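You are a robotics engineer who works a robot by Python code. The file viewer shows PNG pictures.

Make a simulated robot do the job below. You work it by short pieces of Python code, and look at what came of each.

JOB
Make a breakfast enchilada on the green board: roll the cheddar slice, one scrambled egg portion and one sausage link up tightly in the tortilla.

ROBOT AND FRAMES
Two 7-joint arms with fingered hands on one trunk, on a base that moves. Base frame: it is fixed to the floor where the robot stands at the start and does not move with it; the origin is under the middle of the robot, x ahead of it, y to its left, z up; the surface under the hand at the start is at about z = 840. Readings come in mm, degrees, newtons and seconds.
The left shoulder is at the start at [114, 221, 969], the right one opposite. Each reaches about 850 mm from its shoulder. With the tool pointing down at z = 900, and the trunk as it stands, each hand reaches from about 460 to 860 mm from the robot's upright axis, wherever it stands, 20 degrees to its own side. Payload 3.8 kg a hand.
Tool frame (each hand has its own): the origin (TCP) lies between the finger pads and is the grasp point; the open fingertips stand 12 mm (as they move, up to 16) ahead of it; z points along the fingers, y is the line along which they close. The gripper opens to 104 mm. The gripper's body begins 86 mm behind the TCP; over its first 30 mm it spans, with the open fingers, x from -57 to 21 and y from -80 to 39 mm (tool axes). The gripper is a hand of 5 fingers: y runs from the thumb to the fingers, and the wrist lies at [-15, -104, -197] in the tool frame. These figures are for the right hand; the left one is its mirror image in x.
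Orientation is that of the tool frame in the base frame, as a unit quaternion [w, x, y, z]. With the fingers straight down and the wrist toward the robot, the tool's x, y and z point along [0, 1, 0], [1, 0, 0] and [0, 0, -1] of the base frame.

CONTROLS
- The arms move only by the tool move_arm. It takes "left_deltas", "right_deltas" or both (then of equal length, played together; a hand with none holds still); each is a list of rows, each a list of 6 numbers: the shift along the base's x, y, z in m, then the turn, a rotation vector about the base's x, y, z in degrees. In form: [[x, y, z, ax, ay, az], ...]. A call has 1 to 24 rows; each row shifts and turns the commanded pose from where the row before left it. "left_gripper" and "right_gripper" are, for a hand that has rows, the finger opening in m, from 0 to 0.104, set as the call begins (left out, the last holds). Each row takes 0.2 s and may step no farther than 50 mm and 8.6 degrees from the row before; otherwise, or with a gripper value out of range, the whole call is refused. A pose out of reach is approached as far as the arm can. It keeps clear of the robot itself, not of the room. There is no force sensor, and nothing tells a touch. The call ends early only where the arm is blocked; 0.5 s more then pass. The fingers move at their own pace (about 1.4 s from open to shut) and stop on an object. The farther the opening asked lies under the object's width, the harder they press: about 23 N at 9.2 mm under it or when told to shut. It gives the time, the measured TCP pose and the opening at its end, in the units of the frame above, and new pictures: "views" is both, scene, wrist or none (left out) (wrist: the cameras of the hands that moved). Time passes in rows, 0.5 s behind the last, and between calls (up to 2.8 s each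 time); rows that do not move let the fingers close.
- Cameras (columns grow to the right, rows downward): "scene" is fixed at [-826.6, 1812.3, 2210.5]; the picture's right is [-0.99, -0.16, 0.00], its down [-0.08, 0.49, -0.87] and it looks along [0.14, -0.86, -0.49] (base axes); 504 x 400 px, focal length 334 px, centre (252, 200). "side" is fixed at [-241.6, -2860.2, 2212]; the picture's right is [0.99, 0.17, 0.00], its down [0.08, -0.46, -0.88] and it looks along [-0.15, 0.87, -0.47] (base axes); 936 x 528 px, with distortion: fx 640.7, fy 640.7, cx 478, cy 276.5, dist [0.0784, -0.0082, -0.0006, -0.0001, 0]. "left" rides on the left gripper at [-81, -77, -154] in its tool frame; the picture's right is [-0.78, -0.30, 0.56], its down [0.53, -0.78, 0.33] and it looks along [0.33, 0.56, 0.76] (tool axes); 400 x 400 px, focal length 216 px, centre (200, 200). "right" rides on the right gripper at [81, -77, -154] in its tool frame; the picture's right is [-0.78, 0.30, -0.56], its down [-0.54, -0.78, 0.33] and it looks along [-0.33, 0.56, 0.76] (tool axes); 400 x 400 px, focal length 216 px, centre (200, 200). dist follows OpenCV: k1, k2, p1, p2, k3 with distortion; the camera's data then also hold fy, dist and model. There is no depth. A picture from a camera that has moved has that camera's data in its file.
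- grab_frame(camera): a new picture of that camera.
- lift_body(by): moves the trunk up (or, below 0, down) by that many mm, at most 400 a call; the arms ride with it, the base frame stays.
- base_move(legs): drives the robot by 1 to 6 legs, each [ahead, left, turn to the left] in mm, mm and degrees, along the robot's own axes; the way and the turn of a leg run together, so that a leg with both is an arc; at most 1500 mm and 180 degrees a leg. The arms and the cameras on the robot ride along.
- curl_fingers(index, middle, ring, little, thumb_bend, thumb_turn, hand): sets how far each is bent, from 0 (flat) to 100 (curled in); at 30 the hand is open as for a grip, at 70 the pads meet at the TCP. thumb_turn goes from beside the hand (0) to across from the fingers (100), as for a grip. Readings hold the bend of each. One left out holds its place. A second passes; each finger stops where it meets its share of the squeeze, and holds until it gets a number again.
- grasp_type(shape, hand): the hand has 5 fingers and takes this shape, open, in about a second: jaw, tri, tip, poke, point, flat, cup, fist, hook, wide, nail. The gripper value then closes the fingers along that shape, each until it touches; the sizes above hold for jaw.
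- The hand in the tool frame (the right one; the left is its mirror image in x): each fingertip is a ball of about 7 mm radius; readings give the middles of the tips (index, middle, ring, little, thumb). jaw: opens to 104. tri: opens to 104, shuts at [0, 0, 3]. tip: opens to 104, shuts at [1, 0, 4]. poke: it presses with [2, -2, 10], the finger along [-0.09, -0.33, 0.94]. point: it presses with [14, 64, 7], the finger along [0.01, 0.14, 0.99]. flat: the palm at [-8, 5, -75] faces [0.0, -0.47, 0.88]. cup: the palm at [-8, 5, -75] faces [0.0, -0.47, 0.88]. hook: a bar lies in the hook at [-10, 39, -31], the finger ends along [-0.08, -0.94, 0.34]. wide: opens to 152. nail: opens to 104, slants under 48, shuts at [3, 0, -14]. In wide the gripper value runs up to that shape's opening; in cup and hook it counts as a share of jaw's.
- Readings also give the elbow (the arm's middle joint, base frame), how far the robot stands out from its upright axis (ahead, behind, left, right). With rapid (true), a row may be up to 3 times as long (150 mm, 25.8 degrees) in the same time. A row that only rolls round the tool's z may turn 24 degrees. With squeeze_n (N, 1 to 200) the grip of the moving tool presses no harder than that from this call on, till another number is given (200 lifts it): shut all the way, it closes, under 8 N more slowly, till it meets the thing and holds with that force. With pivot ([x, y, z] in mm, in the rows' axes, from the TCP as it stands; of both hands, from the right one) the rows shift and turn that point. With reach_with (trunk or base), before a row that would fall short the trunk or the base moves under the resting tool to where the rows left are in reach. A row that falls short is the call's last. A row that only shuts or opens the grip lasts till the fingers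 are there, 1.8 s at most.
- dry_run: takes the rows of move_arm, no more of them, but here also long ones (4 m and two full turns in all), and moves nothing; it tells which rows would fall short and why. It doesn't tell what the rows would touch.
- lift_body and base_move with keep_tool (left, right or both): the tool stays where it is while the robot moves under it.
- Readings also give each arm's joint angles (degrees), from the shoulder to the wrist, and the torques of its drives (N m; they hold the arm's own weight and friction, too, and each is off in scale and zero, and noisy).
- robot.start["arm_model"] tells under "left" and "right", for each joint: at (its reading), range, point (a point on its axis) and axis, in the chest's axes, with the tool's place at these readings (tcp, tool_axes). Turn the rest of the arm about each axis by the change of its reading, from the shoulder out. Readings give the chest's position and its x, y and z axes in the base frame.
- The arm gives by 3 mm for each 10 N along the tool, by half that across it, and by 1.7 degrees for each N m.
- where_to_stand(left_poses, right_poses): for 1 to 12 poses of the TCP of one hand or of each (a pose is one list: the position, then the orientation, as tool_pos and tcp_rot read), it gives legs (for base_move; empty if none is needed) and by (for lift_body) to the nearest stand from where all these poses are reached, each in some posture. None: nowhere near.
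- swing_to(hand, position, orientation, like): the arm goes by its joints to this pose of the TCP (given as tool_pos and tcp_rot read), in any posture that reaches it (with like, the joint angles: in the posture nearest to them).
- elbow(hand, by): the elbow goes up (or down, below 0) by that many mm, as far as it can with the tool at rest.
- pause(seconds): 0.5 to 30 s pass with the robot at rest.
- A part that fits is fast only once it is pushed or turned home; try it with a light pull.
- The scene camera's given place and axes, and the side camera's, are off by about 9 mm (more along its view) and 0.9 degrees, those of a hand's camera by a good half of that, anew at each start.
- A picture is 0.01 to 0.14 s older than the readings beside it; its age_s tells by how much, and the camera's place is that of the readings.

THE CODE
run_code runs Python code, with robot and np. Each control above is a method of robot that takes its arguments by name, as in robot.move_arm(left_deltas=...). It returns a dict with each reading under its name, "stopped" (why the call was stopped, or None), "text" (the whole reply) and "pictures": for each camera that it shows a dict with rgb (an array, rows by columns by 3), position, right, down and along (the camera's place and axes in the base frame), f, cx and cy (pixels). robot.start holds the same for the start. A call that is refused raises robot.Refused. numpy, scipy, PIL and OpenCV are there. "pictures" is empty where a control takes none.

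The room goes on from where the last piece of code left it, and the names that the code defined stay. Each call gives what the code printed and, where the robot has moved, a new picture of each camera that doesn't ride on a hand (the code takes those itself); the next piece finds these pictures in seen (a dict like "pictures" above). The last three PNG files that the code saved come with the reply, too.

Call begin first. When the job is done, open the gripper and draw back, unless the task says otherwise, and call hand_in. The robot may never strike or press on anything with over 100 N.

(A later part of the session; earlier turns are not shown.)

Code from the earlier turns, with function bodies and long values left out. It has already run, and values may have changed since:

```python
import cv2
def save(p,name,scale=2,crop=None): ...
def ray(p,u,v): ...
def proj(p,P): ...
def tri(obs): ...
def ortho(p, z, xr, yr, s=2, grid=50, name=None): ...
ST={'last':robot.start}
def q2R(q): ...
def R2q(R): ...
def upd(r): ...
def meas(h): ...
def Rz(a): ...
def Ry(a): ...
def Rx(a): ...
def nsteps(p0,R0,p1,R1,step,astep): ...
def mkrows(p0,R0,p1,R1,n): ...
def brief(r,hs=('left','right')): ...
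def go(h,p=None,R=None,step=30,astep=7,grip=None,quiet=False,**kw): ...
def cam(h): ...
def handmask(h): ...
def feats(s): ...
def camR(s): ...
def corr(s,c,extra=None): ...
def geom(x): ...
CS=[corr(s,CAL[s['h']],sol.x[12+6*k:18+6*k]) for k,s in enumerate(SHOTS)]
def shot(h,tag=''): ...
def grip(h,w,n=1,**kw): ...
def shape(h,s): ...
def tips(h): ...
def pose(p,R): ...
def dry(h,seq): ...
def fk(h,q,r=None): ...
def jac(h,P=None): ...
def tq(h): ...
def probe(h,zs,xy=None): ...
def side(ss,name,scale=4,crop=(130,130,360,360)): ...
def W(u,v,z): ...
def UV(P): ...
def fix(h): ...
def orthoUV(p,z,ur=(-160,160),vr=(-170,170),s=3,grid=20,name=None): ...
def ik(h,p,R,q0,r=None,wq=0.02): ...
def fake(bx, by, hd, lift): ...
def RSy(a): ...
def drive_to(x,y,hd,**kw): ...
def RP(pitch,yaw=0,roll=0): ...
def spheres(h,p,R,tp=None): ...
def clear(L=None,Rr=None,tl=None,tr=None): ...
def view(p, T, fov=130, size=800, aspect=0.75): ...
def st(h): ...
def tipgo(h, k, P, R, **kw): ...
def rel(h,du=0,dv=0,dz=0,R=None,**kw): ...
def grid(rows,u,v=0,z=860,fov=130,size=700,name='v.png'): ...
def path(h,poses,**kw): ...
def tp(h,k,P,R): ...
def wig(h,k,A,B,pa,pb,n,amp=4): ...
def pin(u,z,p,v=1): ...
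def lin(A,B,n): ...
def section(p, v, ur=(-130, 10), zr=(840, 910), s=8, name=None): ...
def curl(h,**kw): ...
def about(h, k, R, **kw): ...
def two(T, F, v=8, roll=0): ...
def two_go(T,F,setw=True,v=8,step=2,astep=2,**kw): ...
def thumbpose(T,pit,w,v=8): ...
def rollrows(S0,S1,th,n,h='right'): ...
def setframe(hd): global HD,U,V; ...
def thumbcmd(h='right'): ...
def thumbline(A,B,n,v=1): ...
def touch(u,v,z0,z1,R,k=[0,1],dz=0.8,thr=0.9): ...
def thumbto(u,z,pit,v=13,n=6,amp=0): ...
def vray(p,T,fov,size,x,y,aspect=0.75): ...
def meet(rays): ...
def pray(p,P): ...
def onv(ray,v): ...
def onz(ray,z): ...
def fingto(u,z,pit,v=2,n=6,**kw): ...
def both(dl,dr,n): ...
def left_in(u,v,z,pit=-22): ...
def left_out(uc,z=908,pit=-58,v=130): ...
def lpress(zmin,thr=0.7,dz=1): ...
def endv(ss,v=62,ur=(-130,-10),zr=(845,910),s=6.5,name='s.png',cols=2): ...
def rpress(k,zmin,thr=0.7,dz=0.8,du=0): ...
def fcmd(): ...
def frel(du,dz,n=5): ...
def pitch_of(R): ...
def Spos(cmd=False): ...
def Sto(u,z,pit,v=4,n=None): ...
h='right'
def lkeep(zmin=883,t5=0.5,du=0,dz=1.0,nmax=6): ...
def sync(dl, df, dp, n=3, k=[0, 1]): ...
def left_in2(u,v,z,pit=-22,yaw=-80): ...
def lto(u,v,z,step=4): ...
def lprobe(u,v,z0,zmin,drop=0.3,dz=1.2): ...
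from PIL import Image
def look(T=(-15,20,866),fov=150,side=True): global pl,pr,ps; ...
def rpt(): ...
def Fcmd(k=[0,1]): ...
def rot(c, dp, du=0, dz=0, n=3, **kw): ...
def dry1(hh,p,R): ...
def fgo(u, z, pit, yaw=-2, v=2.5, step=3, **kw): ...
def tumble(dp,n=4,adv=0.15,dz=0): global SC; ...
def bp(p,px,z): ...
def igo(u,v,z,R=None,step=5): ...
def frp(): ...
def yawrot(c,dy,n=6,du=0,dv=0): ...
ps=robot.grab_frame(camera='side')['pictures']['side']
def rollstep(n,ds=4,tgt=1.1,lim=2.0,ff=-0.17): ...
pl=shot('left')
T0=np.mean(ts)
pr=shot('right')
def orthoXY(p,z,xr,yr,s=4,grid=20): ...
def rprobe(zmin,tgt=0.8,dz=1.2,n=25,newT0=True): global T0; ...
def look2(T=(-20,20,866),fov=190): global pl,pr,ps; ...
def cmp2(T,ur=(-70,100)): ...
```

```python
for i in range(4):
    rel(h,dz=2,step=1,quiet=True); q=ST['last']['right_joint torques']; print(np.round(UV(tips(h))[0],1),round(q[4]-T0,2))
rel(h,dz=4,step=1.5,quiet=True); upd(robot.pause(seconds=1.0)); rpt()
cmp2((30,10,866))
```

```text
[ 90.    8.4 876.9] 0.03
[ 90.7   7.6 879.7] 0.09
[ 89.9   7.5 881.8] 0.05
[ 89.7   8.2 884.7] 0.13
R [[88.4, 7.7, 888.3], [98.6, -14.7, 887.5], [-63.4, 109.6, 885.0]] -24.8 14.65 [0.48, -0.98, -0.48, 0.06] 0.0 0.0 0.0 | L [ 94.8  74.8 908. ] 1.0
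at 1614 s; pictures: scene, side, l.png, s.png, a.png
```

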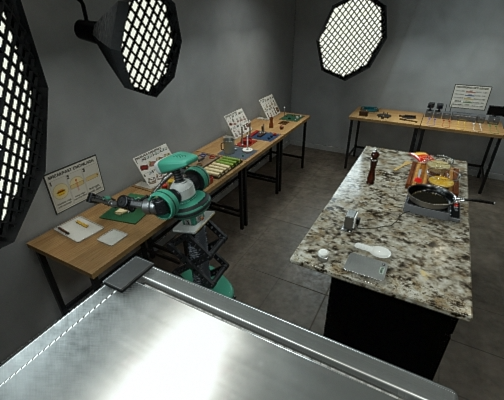

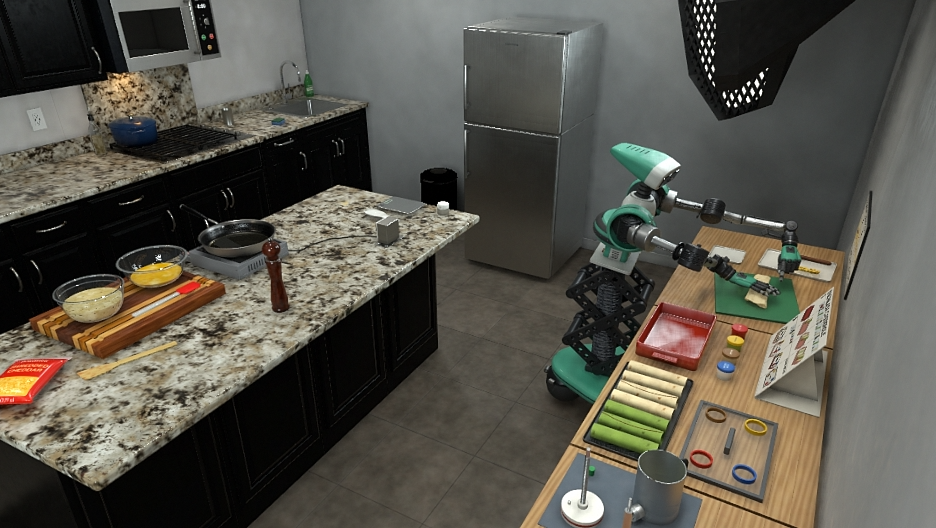

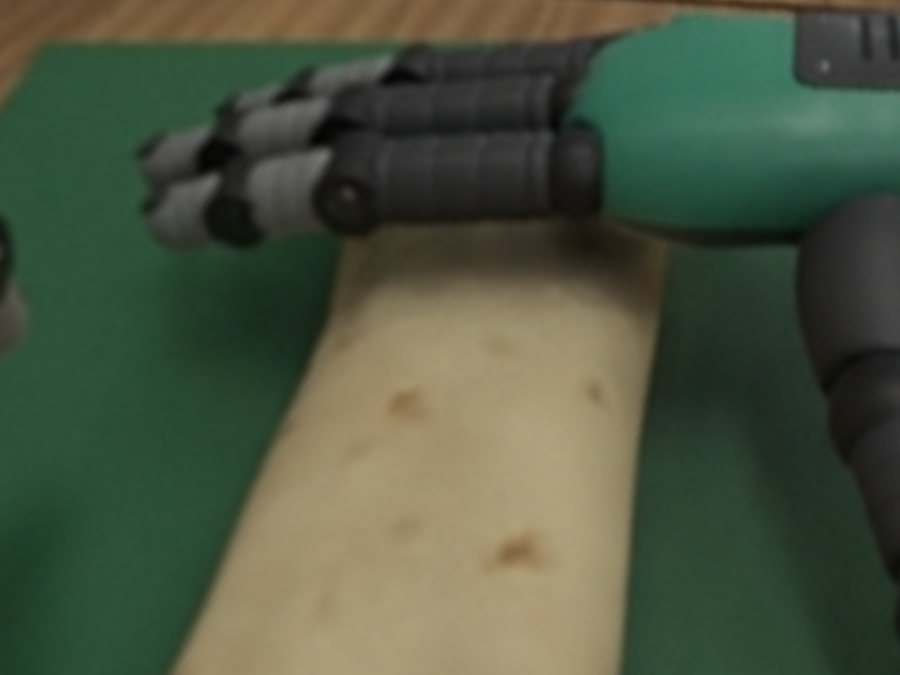

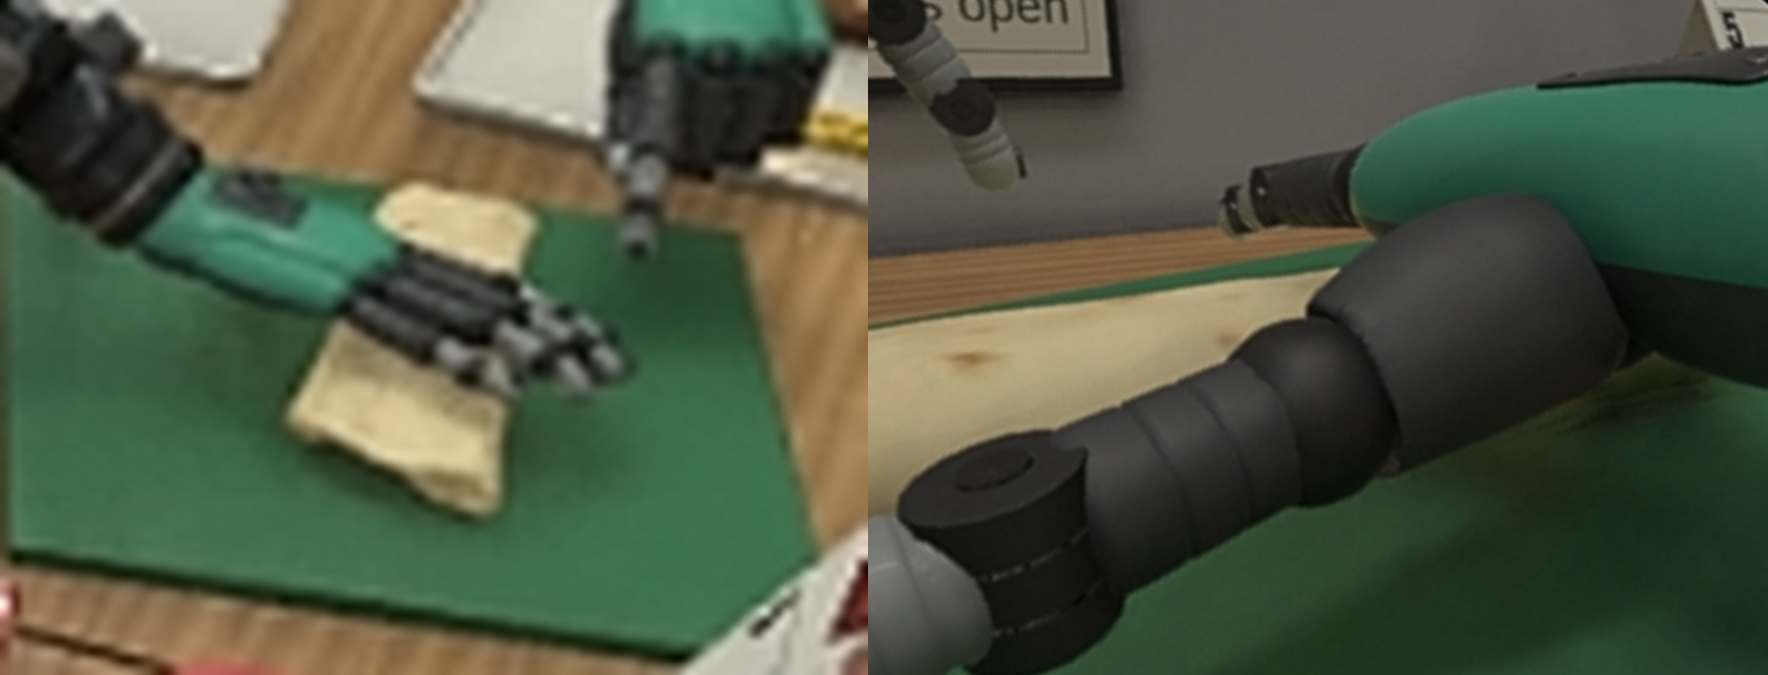

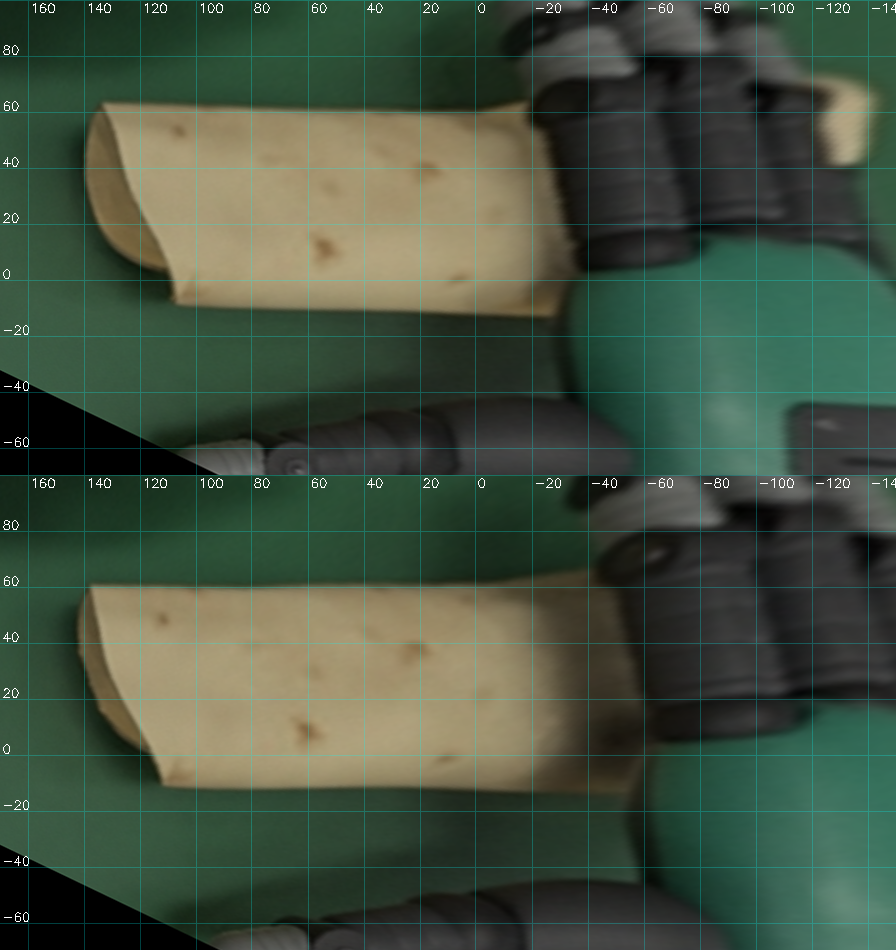

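```python
rel(h,dz=40,step=6,quiet=True); rel(h,du=-110,dz=50,step=15,quiet=True); rpt()
upd(robot.pause(seconds=3))
cmp2((25,10,866))
Image.fromarray(view(pl,W(25,15,866),fov=260,size=900)).save('l.png')
```

```text
R [[-22.0, 9.0, 977.5], [-11.8, -13.4, 976.7], [-173.8, 110.9, 973.8]] -24.9 11.91 [0.36, -0.91, -0.42, 0.0] 0.0 0.0 0.0 | L [ 95.   75.  908.6] 1.02
at 1622 s; pictures: scene, side, s.png, a.png, l.png
```

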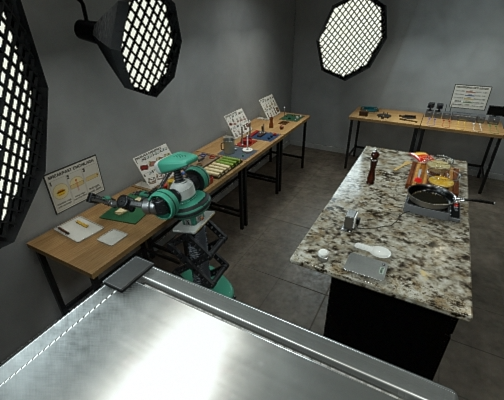

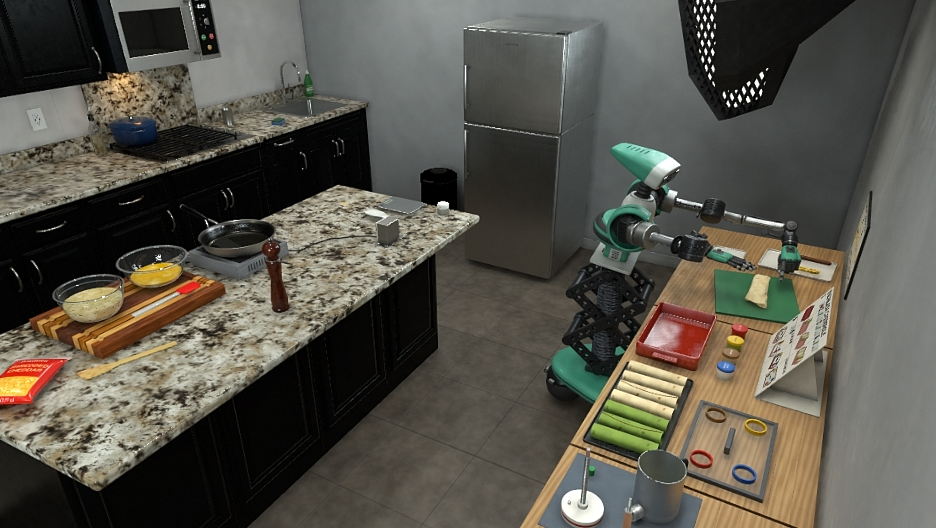

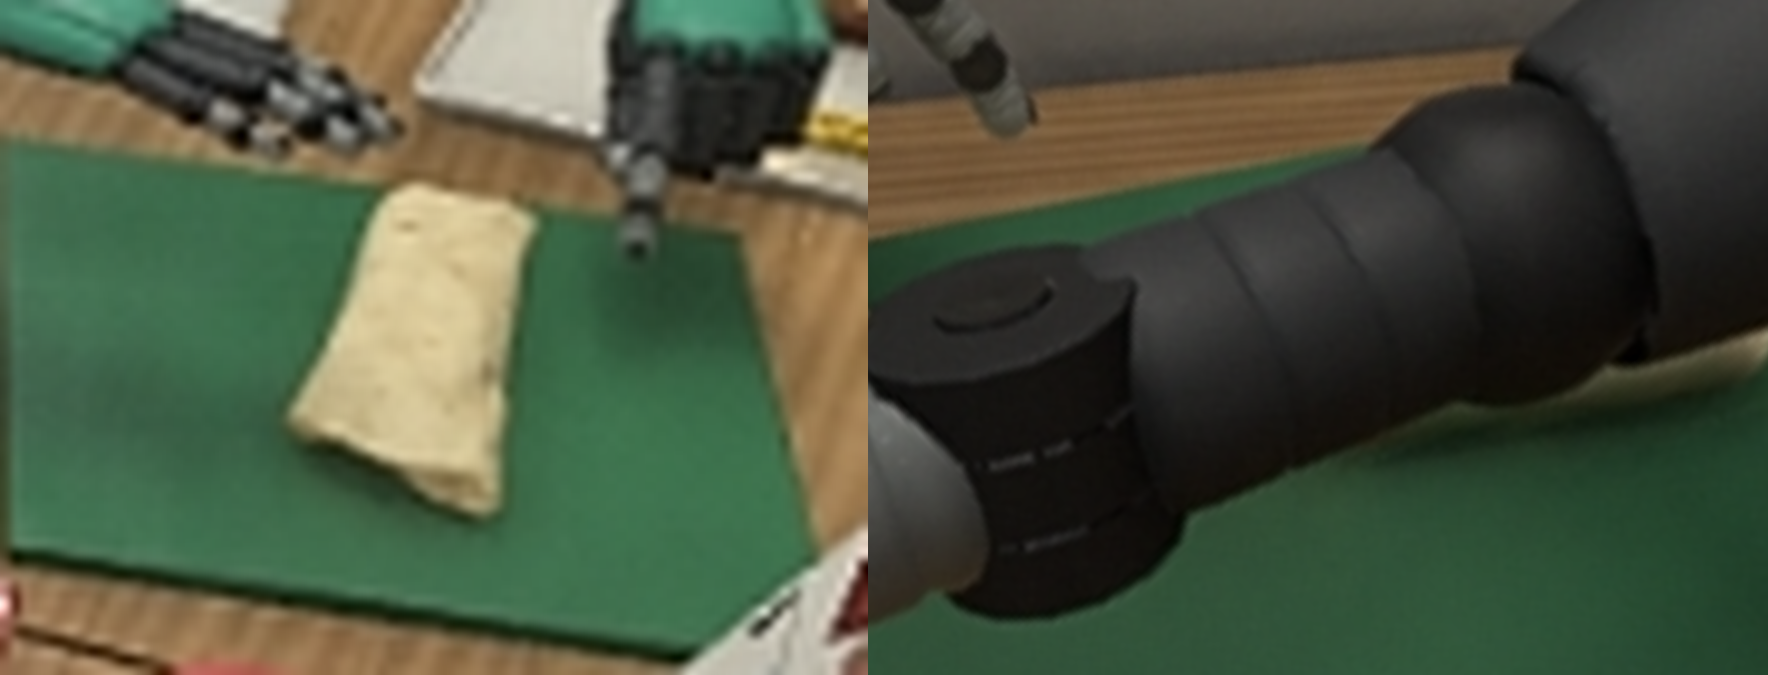

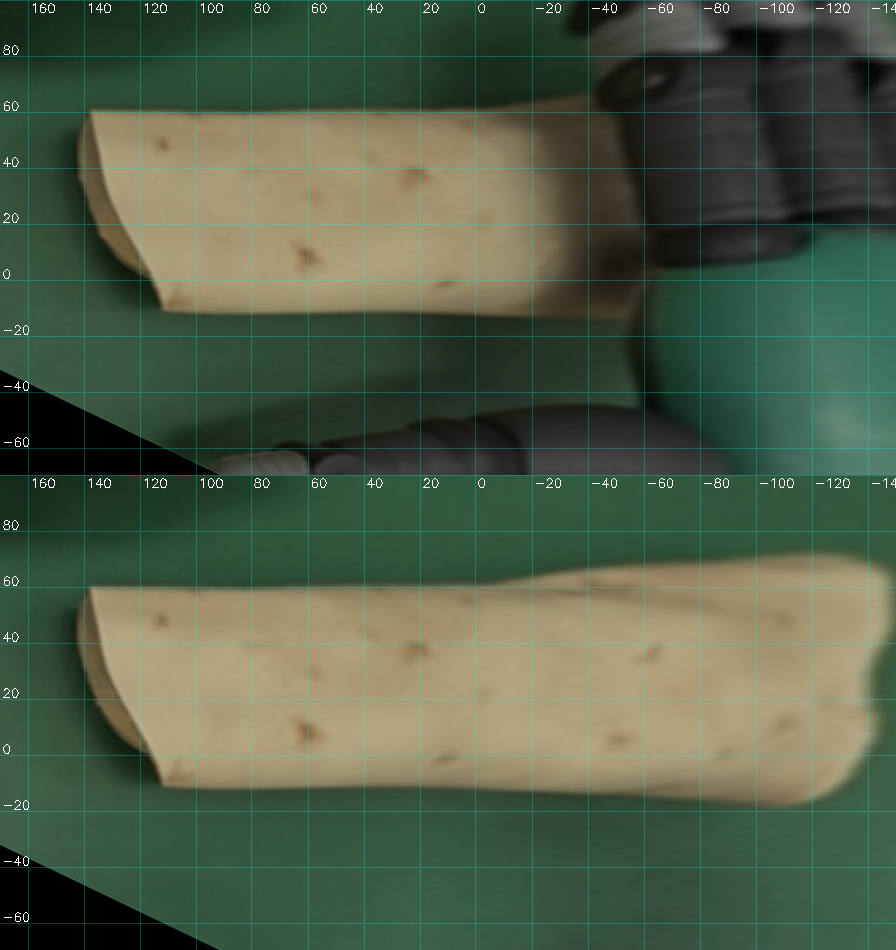

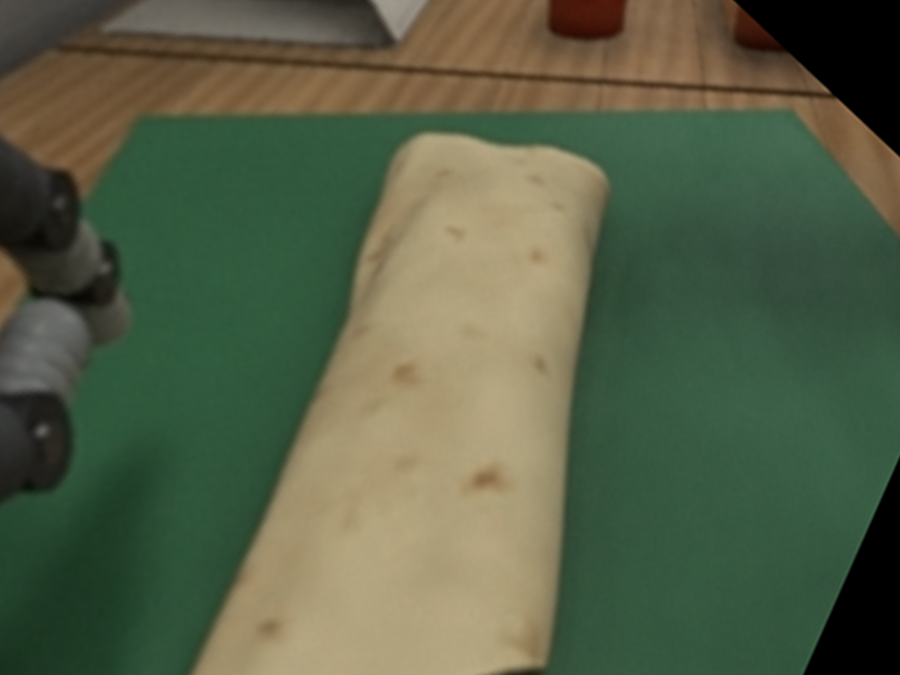

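```python
lto(60,150,1000,step=20)
d=CS[6]; R6=d['tR']; off=np.array(d['position'])-np.array(d['tp'])
print(off, R6.as_quat())
C=W(0,10,1150); p=C-off
print(UV(p), dry1(h,p,R6), clear(Rr=(p,R6)))
```

```text
[-46.65012207  26.25129163 185.89110801] [ 0.61676413  0.76570717 -0.01399465 -0.18193042]
[ 5.24789978e+01 -5.50781453e-01  9.64108892e+02] every row is in reach right fingertips at the last pose, as now bent (base frame): [[652.0, -265.0, 966.0], [664.0, -283.0, 952.0], [662.0, -306.0, 953.0], [647.0, -336.0, 963.0], [522.0, -223.0, 1087.0]] (97, 0, 0, 989, 944)
at 1624 s; pictures: scene, side
```

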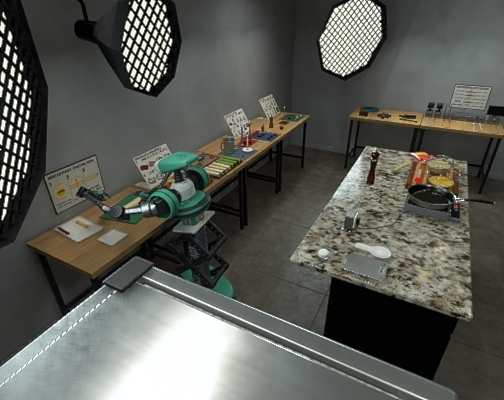

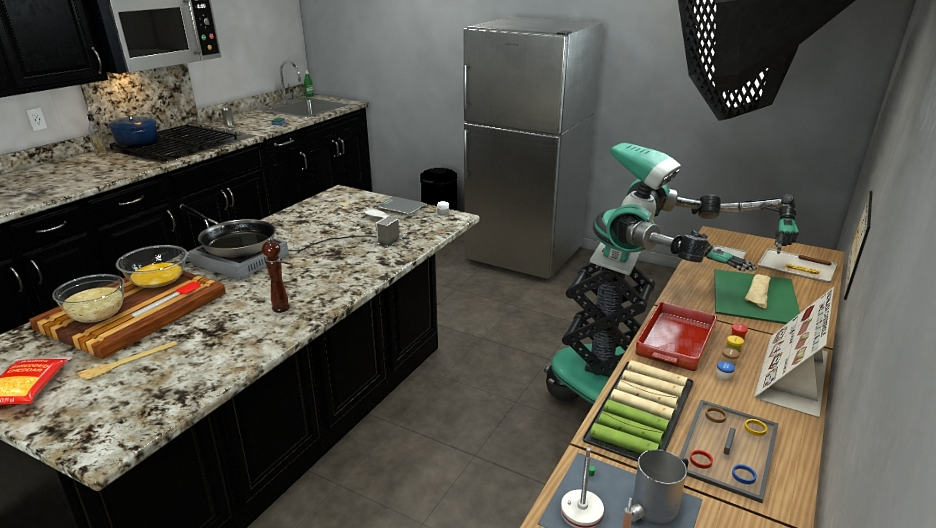

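```python
rel(h,dz=20,step=20,quiet=True); shape(h,'fist')
C=W(25,-10,1165); go(h,C-off,R6,step=20,astep=5,quiet=True)
upd(robot.pause(seconds=0.5))
pr=shot('right'); Image.fromarray(pr['rgb']).resize((800,800),Image.LANCZOS).save('r.png')
orthoUV(pr,864,ur=(-60,110),vr=(-160,180),s=3.5,name='a.png'); print(UV(pr['position']))
pl=shot('left'); Image.fromarray(view(pl,W(25,15,866),fov=260,size=900)).save('l.png')
```

```text
[  30.39815126  -10.52281134 1164.44681614]
at 1629 s; pictures: scene, side, r.png, a.png, l.png
```

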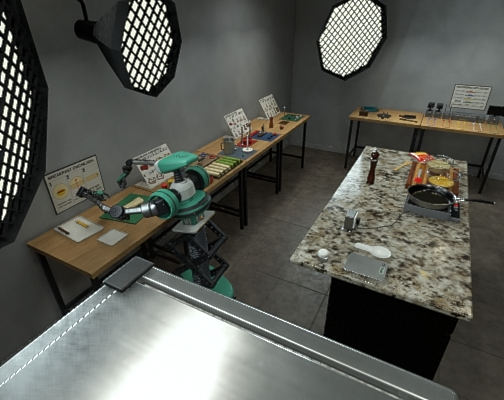

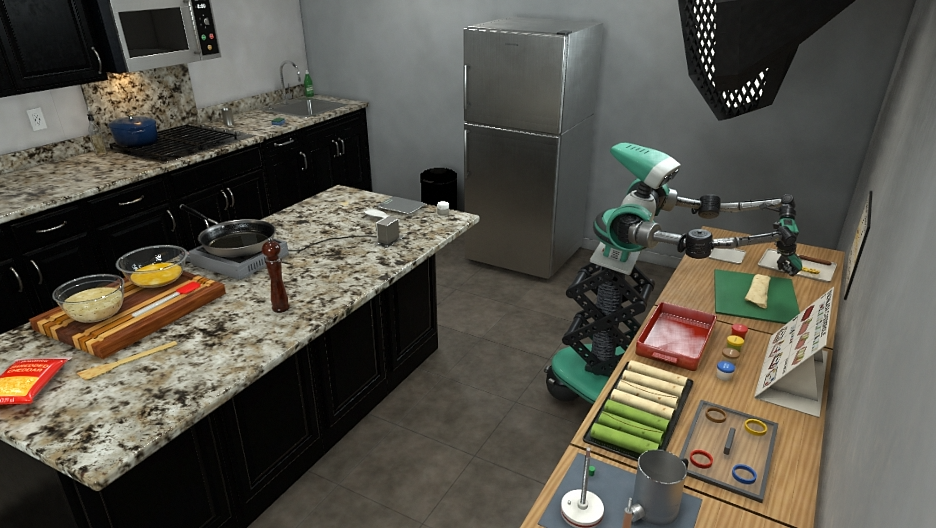

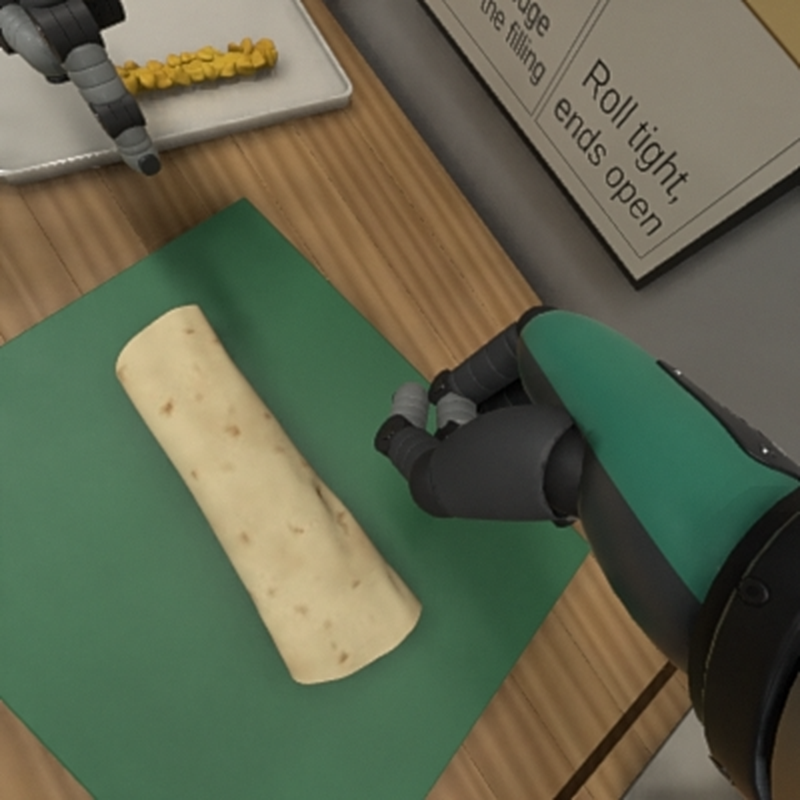

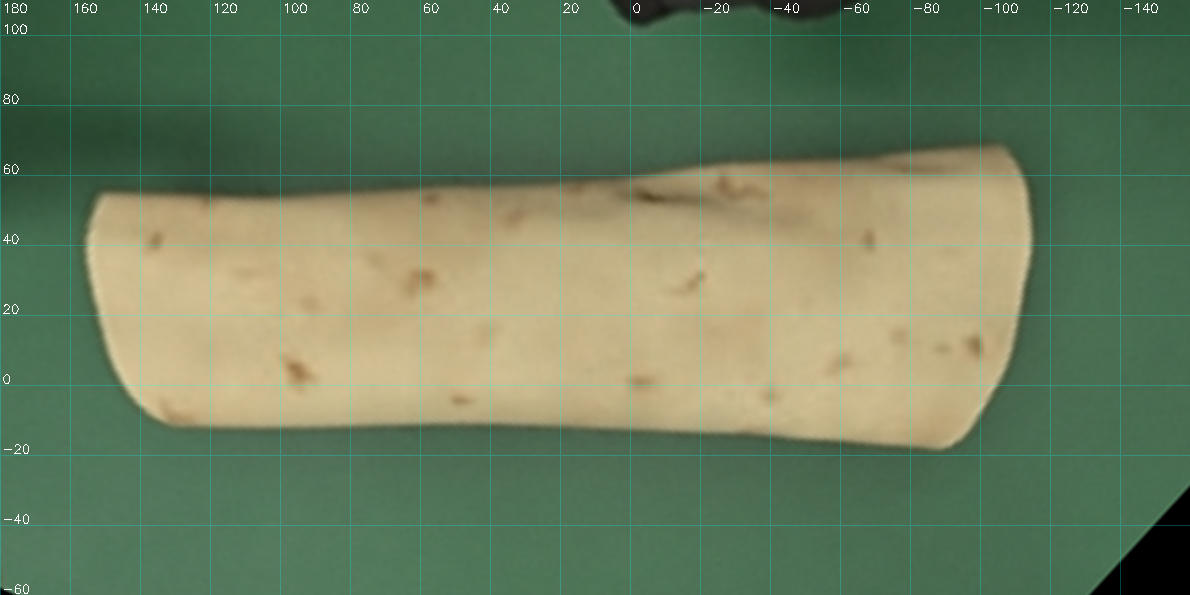

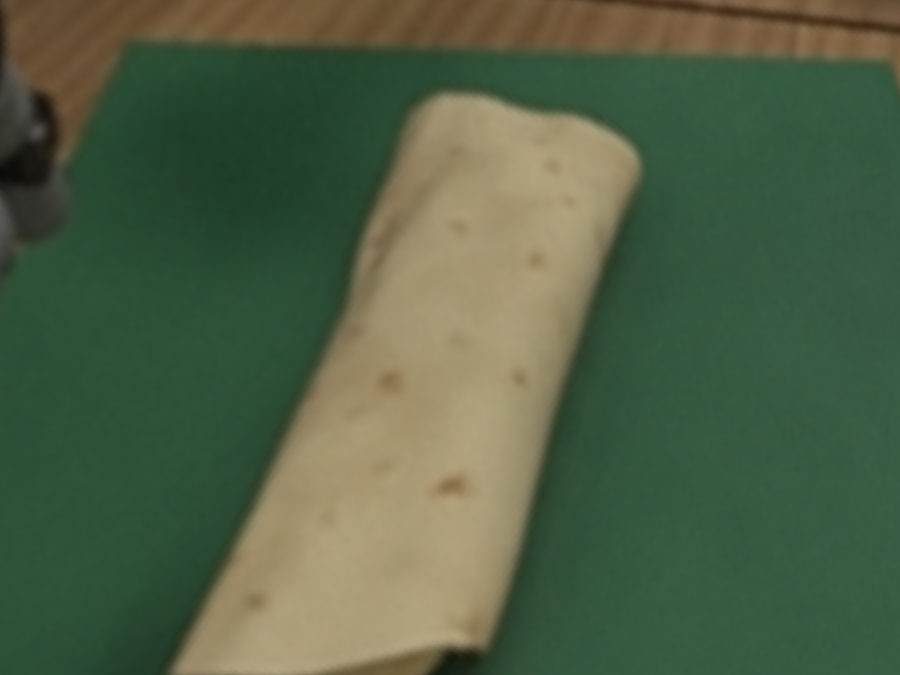

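```python
TOP1=pr; LEFT1=pl
def enh(im,lo=0.55):
    g=im.astype(float); bl=cv2.GaussianBlur(g,(0,0),18); return np.clip(150+(g-bl)*3.2+ (bl-bl.mean())*0.4,0,255).astype(np.uint8)
A=orthoUV(CS[4],853,ur=(-160,160),vr=(-170,170),s=3.2,grid=40)
B=orthoUV(CS[6],853,ur=(-160,160),vr=(-170,170),s=3.2,grid=40)
Image.fromarray(A).save('a.png'); Image.fromarray(B).save('l.png')
T=orthoUV(TOP1,880,ur=(-40,90),vr=(-170,170),s=3.2,grid=40)
Image.fromarray(T[::-1]).save('r.png')
```

```text
at 1629 s; pictures: a.png, l.png, r.png
```

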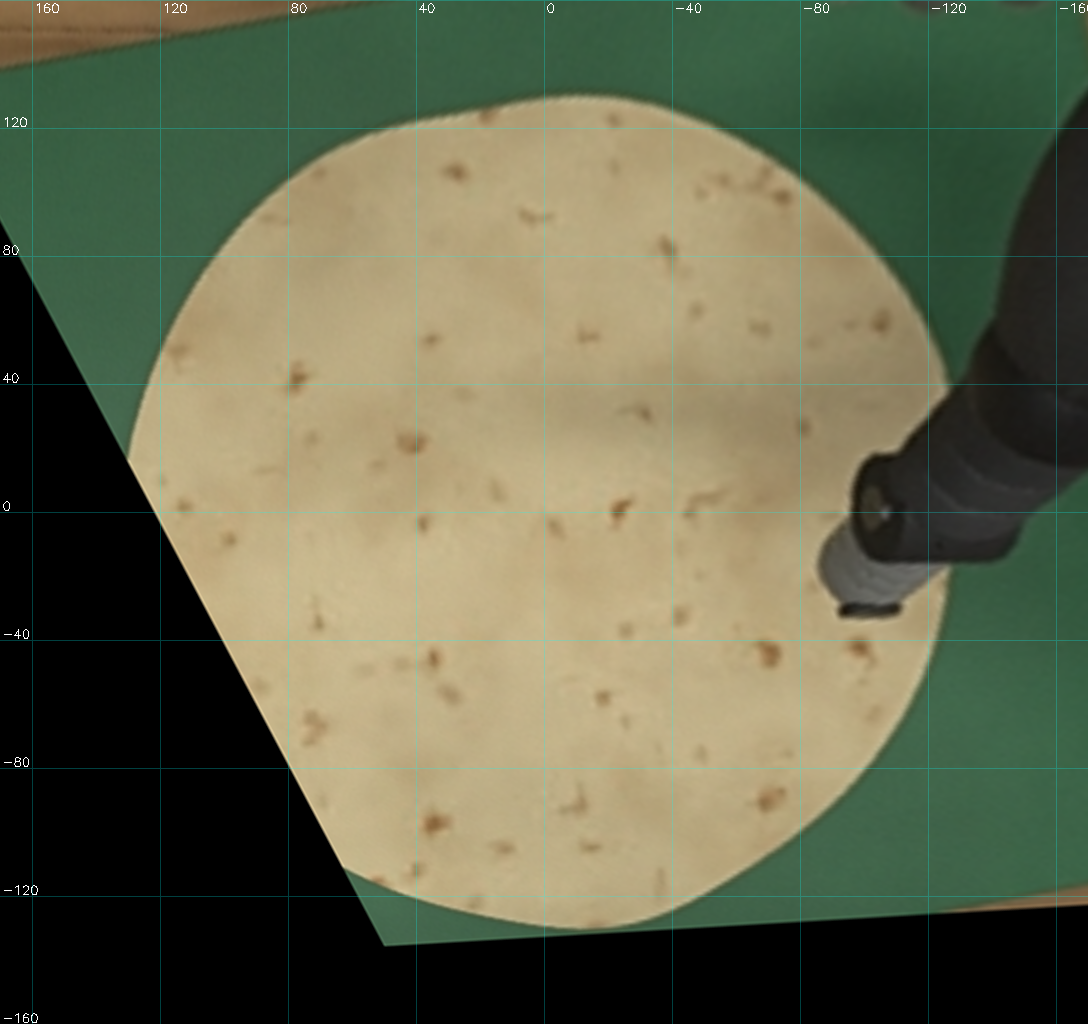

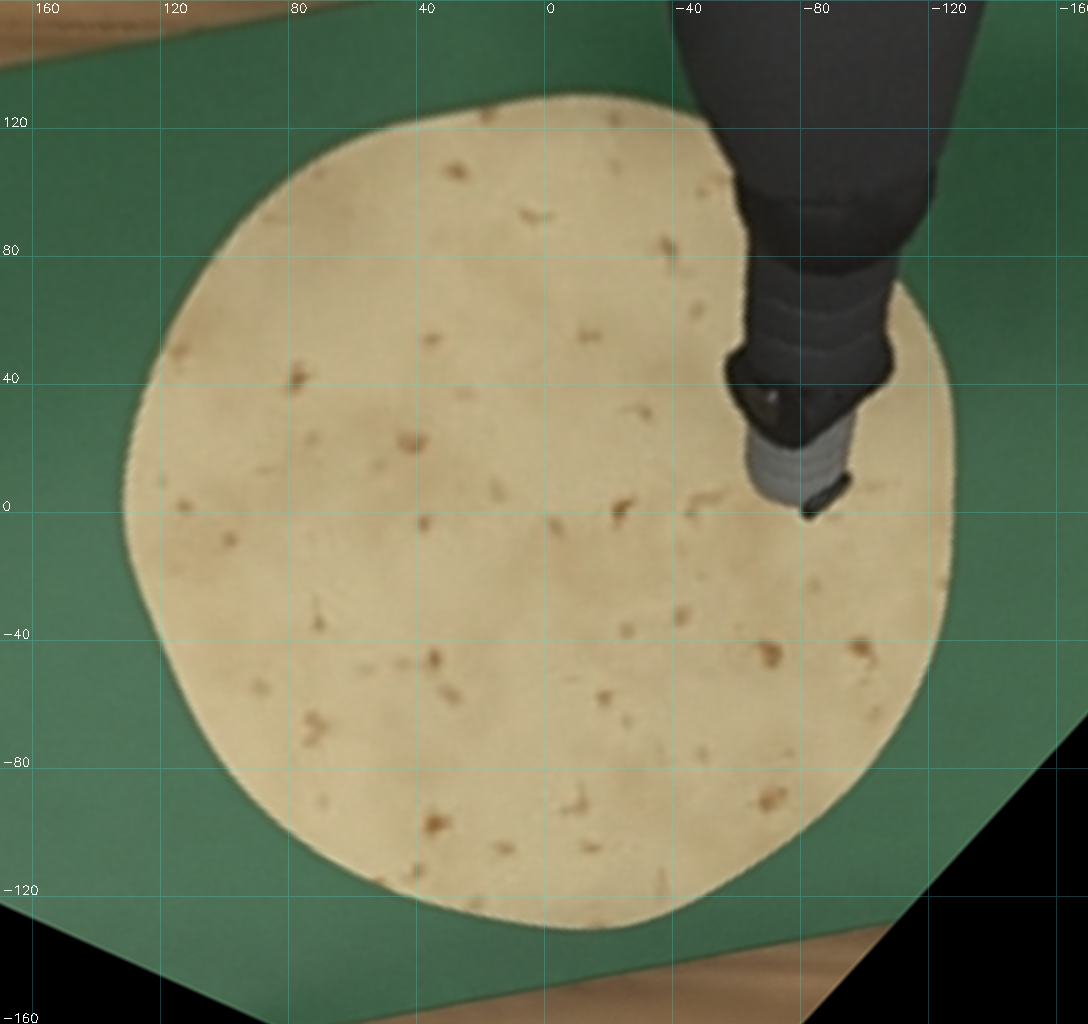

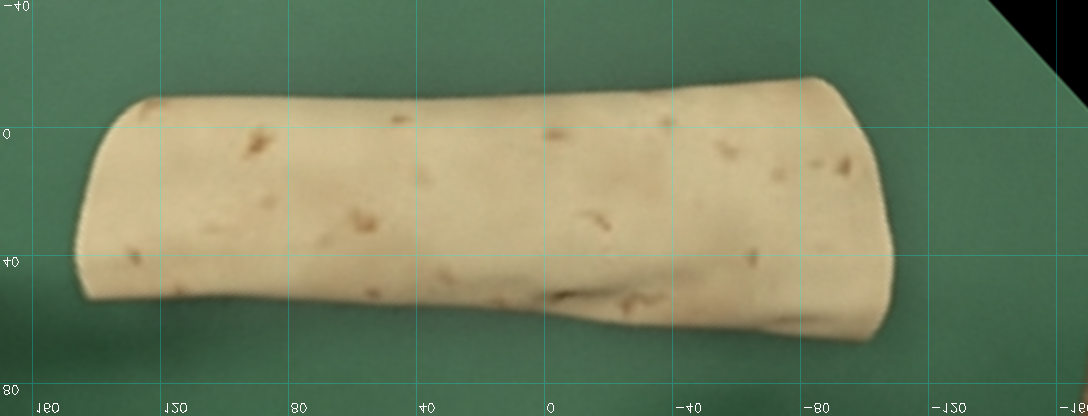

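```python
best=[0,3,5,12,13,33]
Image.fromarray(np.vstack([np.hstack([cv2.resize(CS[i]['rgb'],(600,600),interpolation=cv2.INTER_CUBIC) for i in best[k*3:k*3+3]]) for k in range(2)])).save('a.png')
Image.fromarray(cv2.resize(CS[-8]['rgb'],(800,800),interpolation=cv2.INTER_CUBIC)).save('l.png')
Image.fromarray(seen['scene']['rgb'][140:230,30:130]).resize((900,810),Image.LANCZOS).save('s.png')
```

```text
at 1629 s; pictures: a.png, l.png, s.png
```

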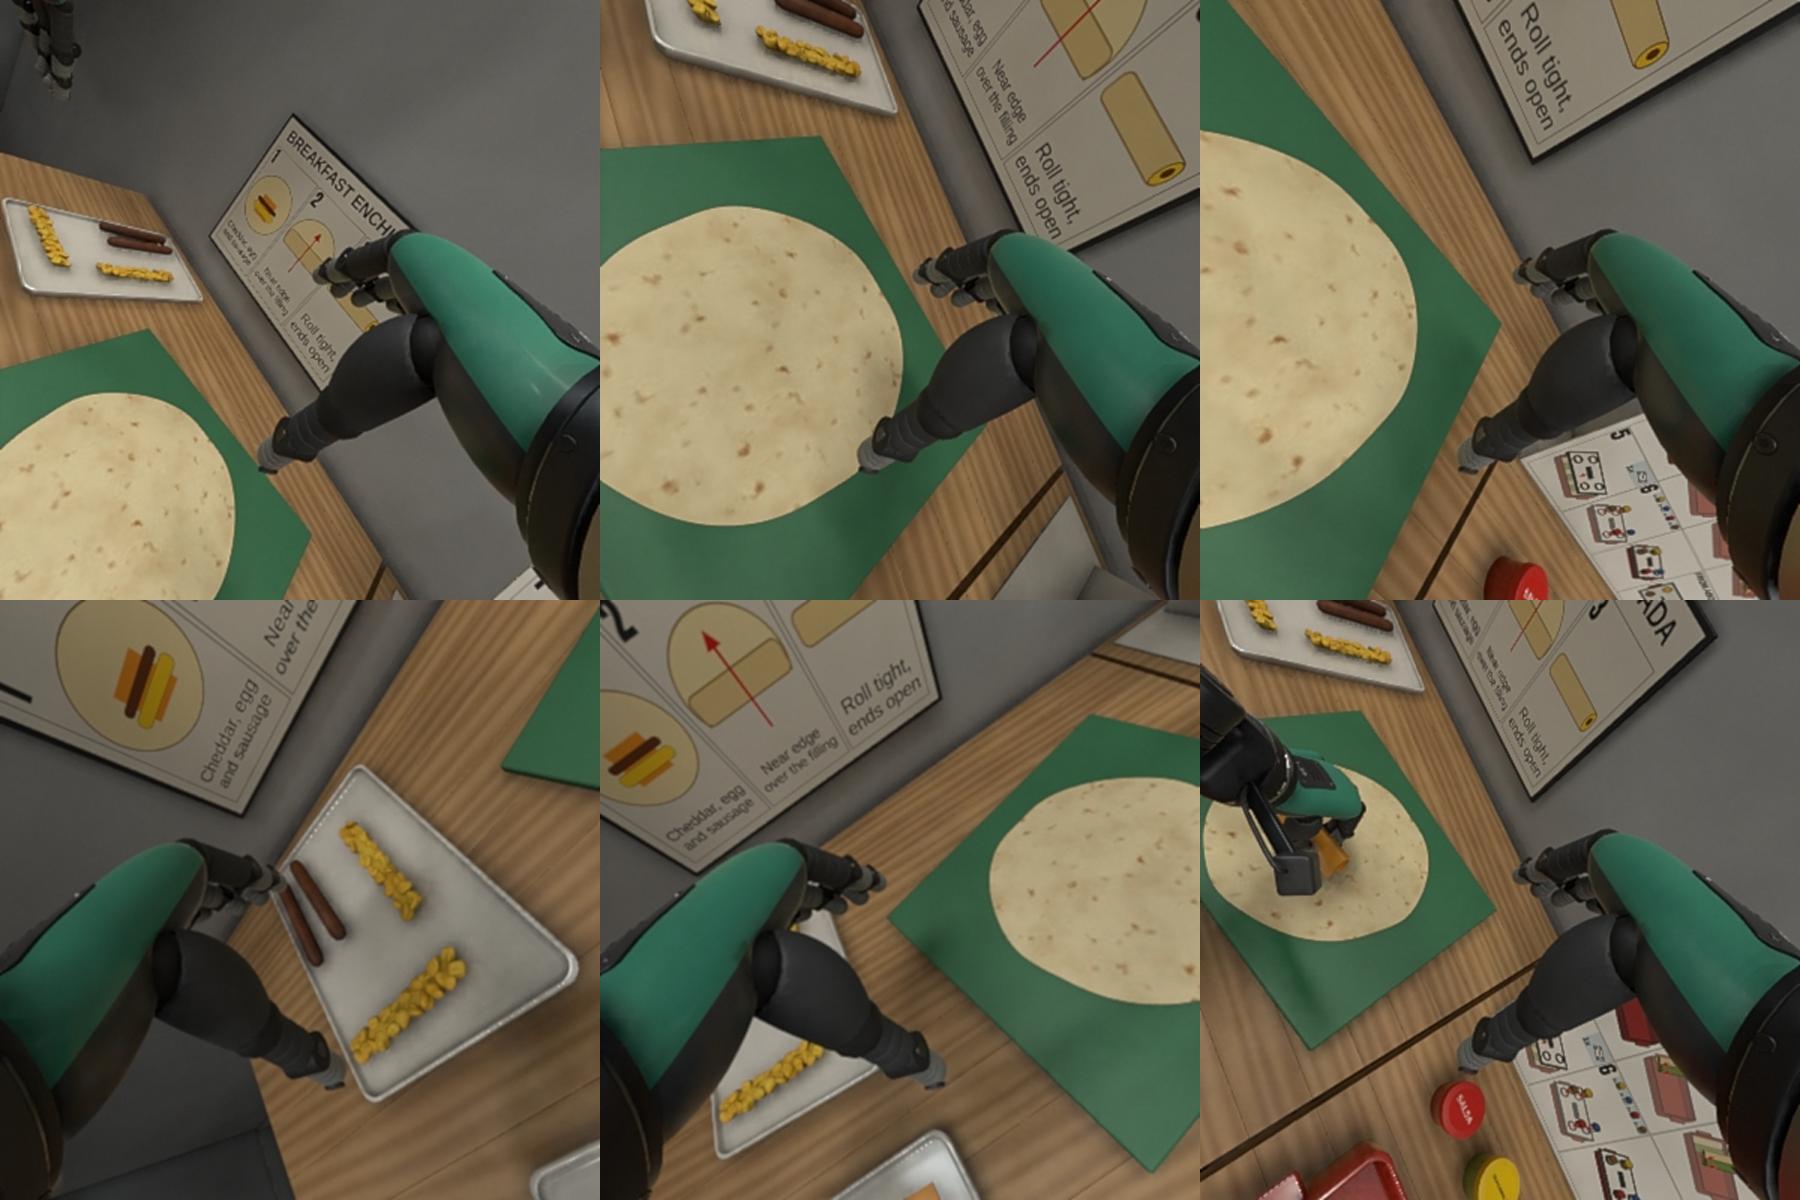

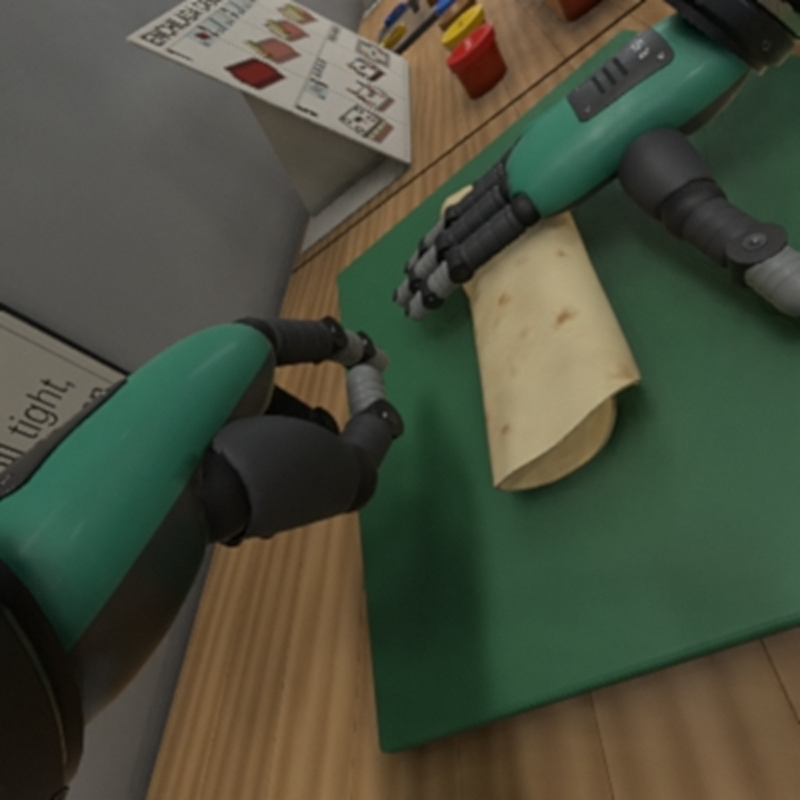

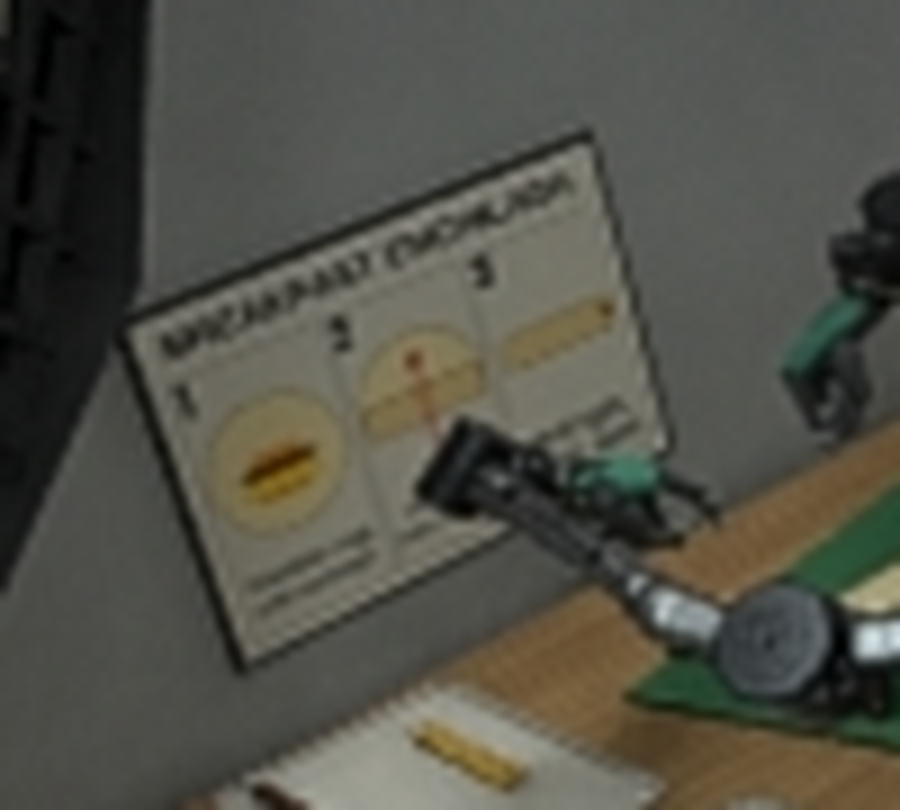

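```python
RJ=RP(-3,-2,0)
go(h,W(25,15,990),RJ,step=20,astep=5,quiet=True); shape(h,'jaw')
go(h,W(26,15,915),RJ,step=15,quiet=True,grip=104,squeeze_n=20)
print(np.round(UV(tips(h)),1))
go(h,W(26,15,871),RJ,step=6,quiet=True); print(np.round(UV(tips(h)),1), ST['last']['right_grip_width'])
lto(100,95,925,step=15)
look2(T=(25,10,866))
```

```text
[[ 88.7  18.5 914.2]
 [ 88.9   1.9 913.3]
 [ 88.  -14.2 917.5]
 [ 84.9 -30.1 936.9]
 [-28.6  15.9 908.1]]
[[ 91.7  19.5 869.7]
 [ 91.9   2.9 868.8]
 [ 91.1 -13.2 873. ]
 [ 87.9 -29.1 892.4]
 [-25.6  16.9 863.6]] 101.8
at 1639 s; pictures: scene, side, l.png, s.png
```

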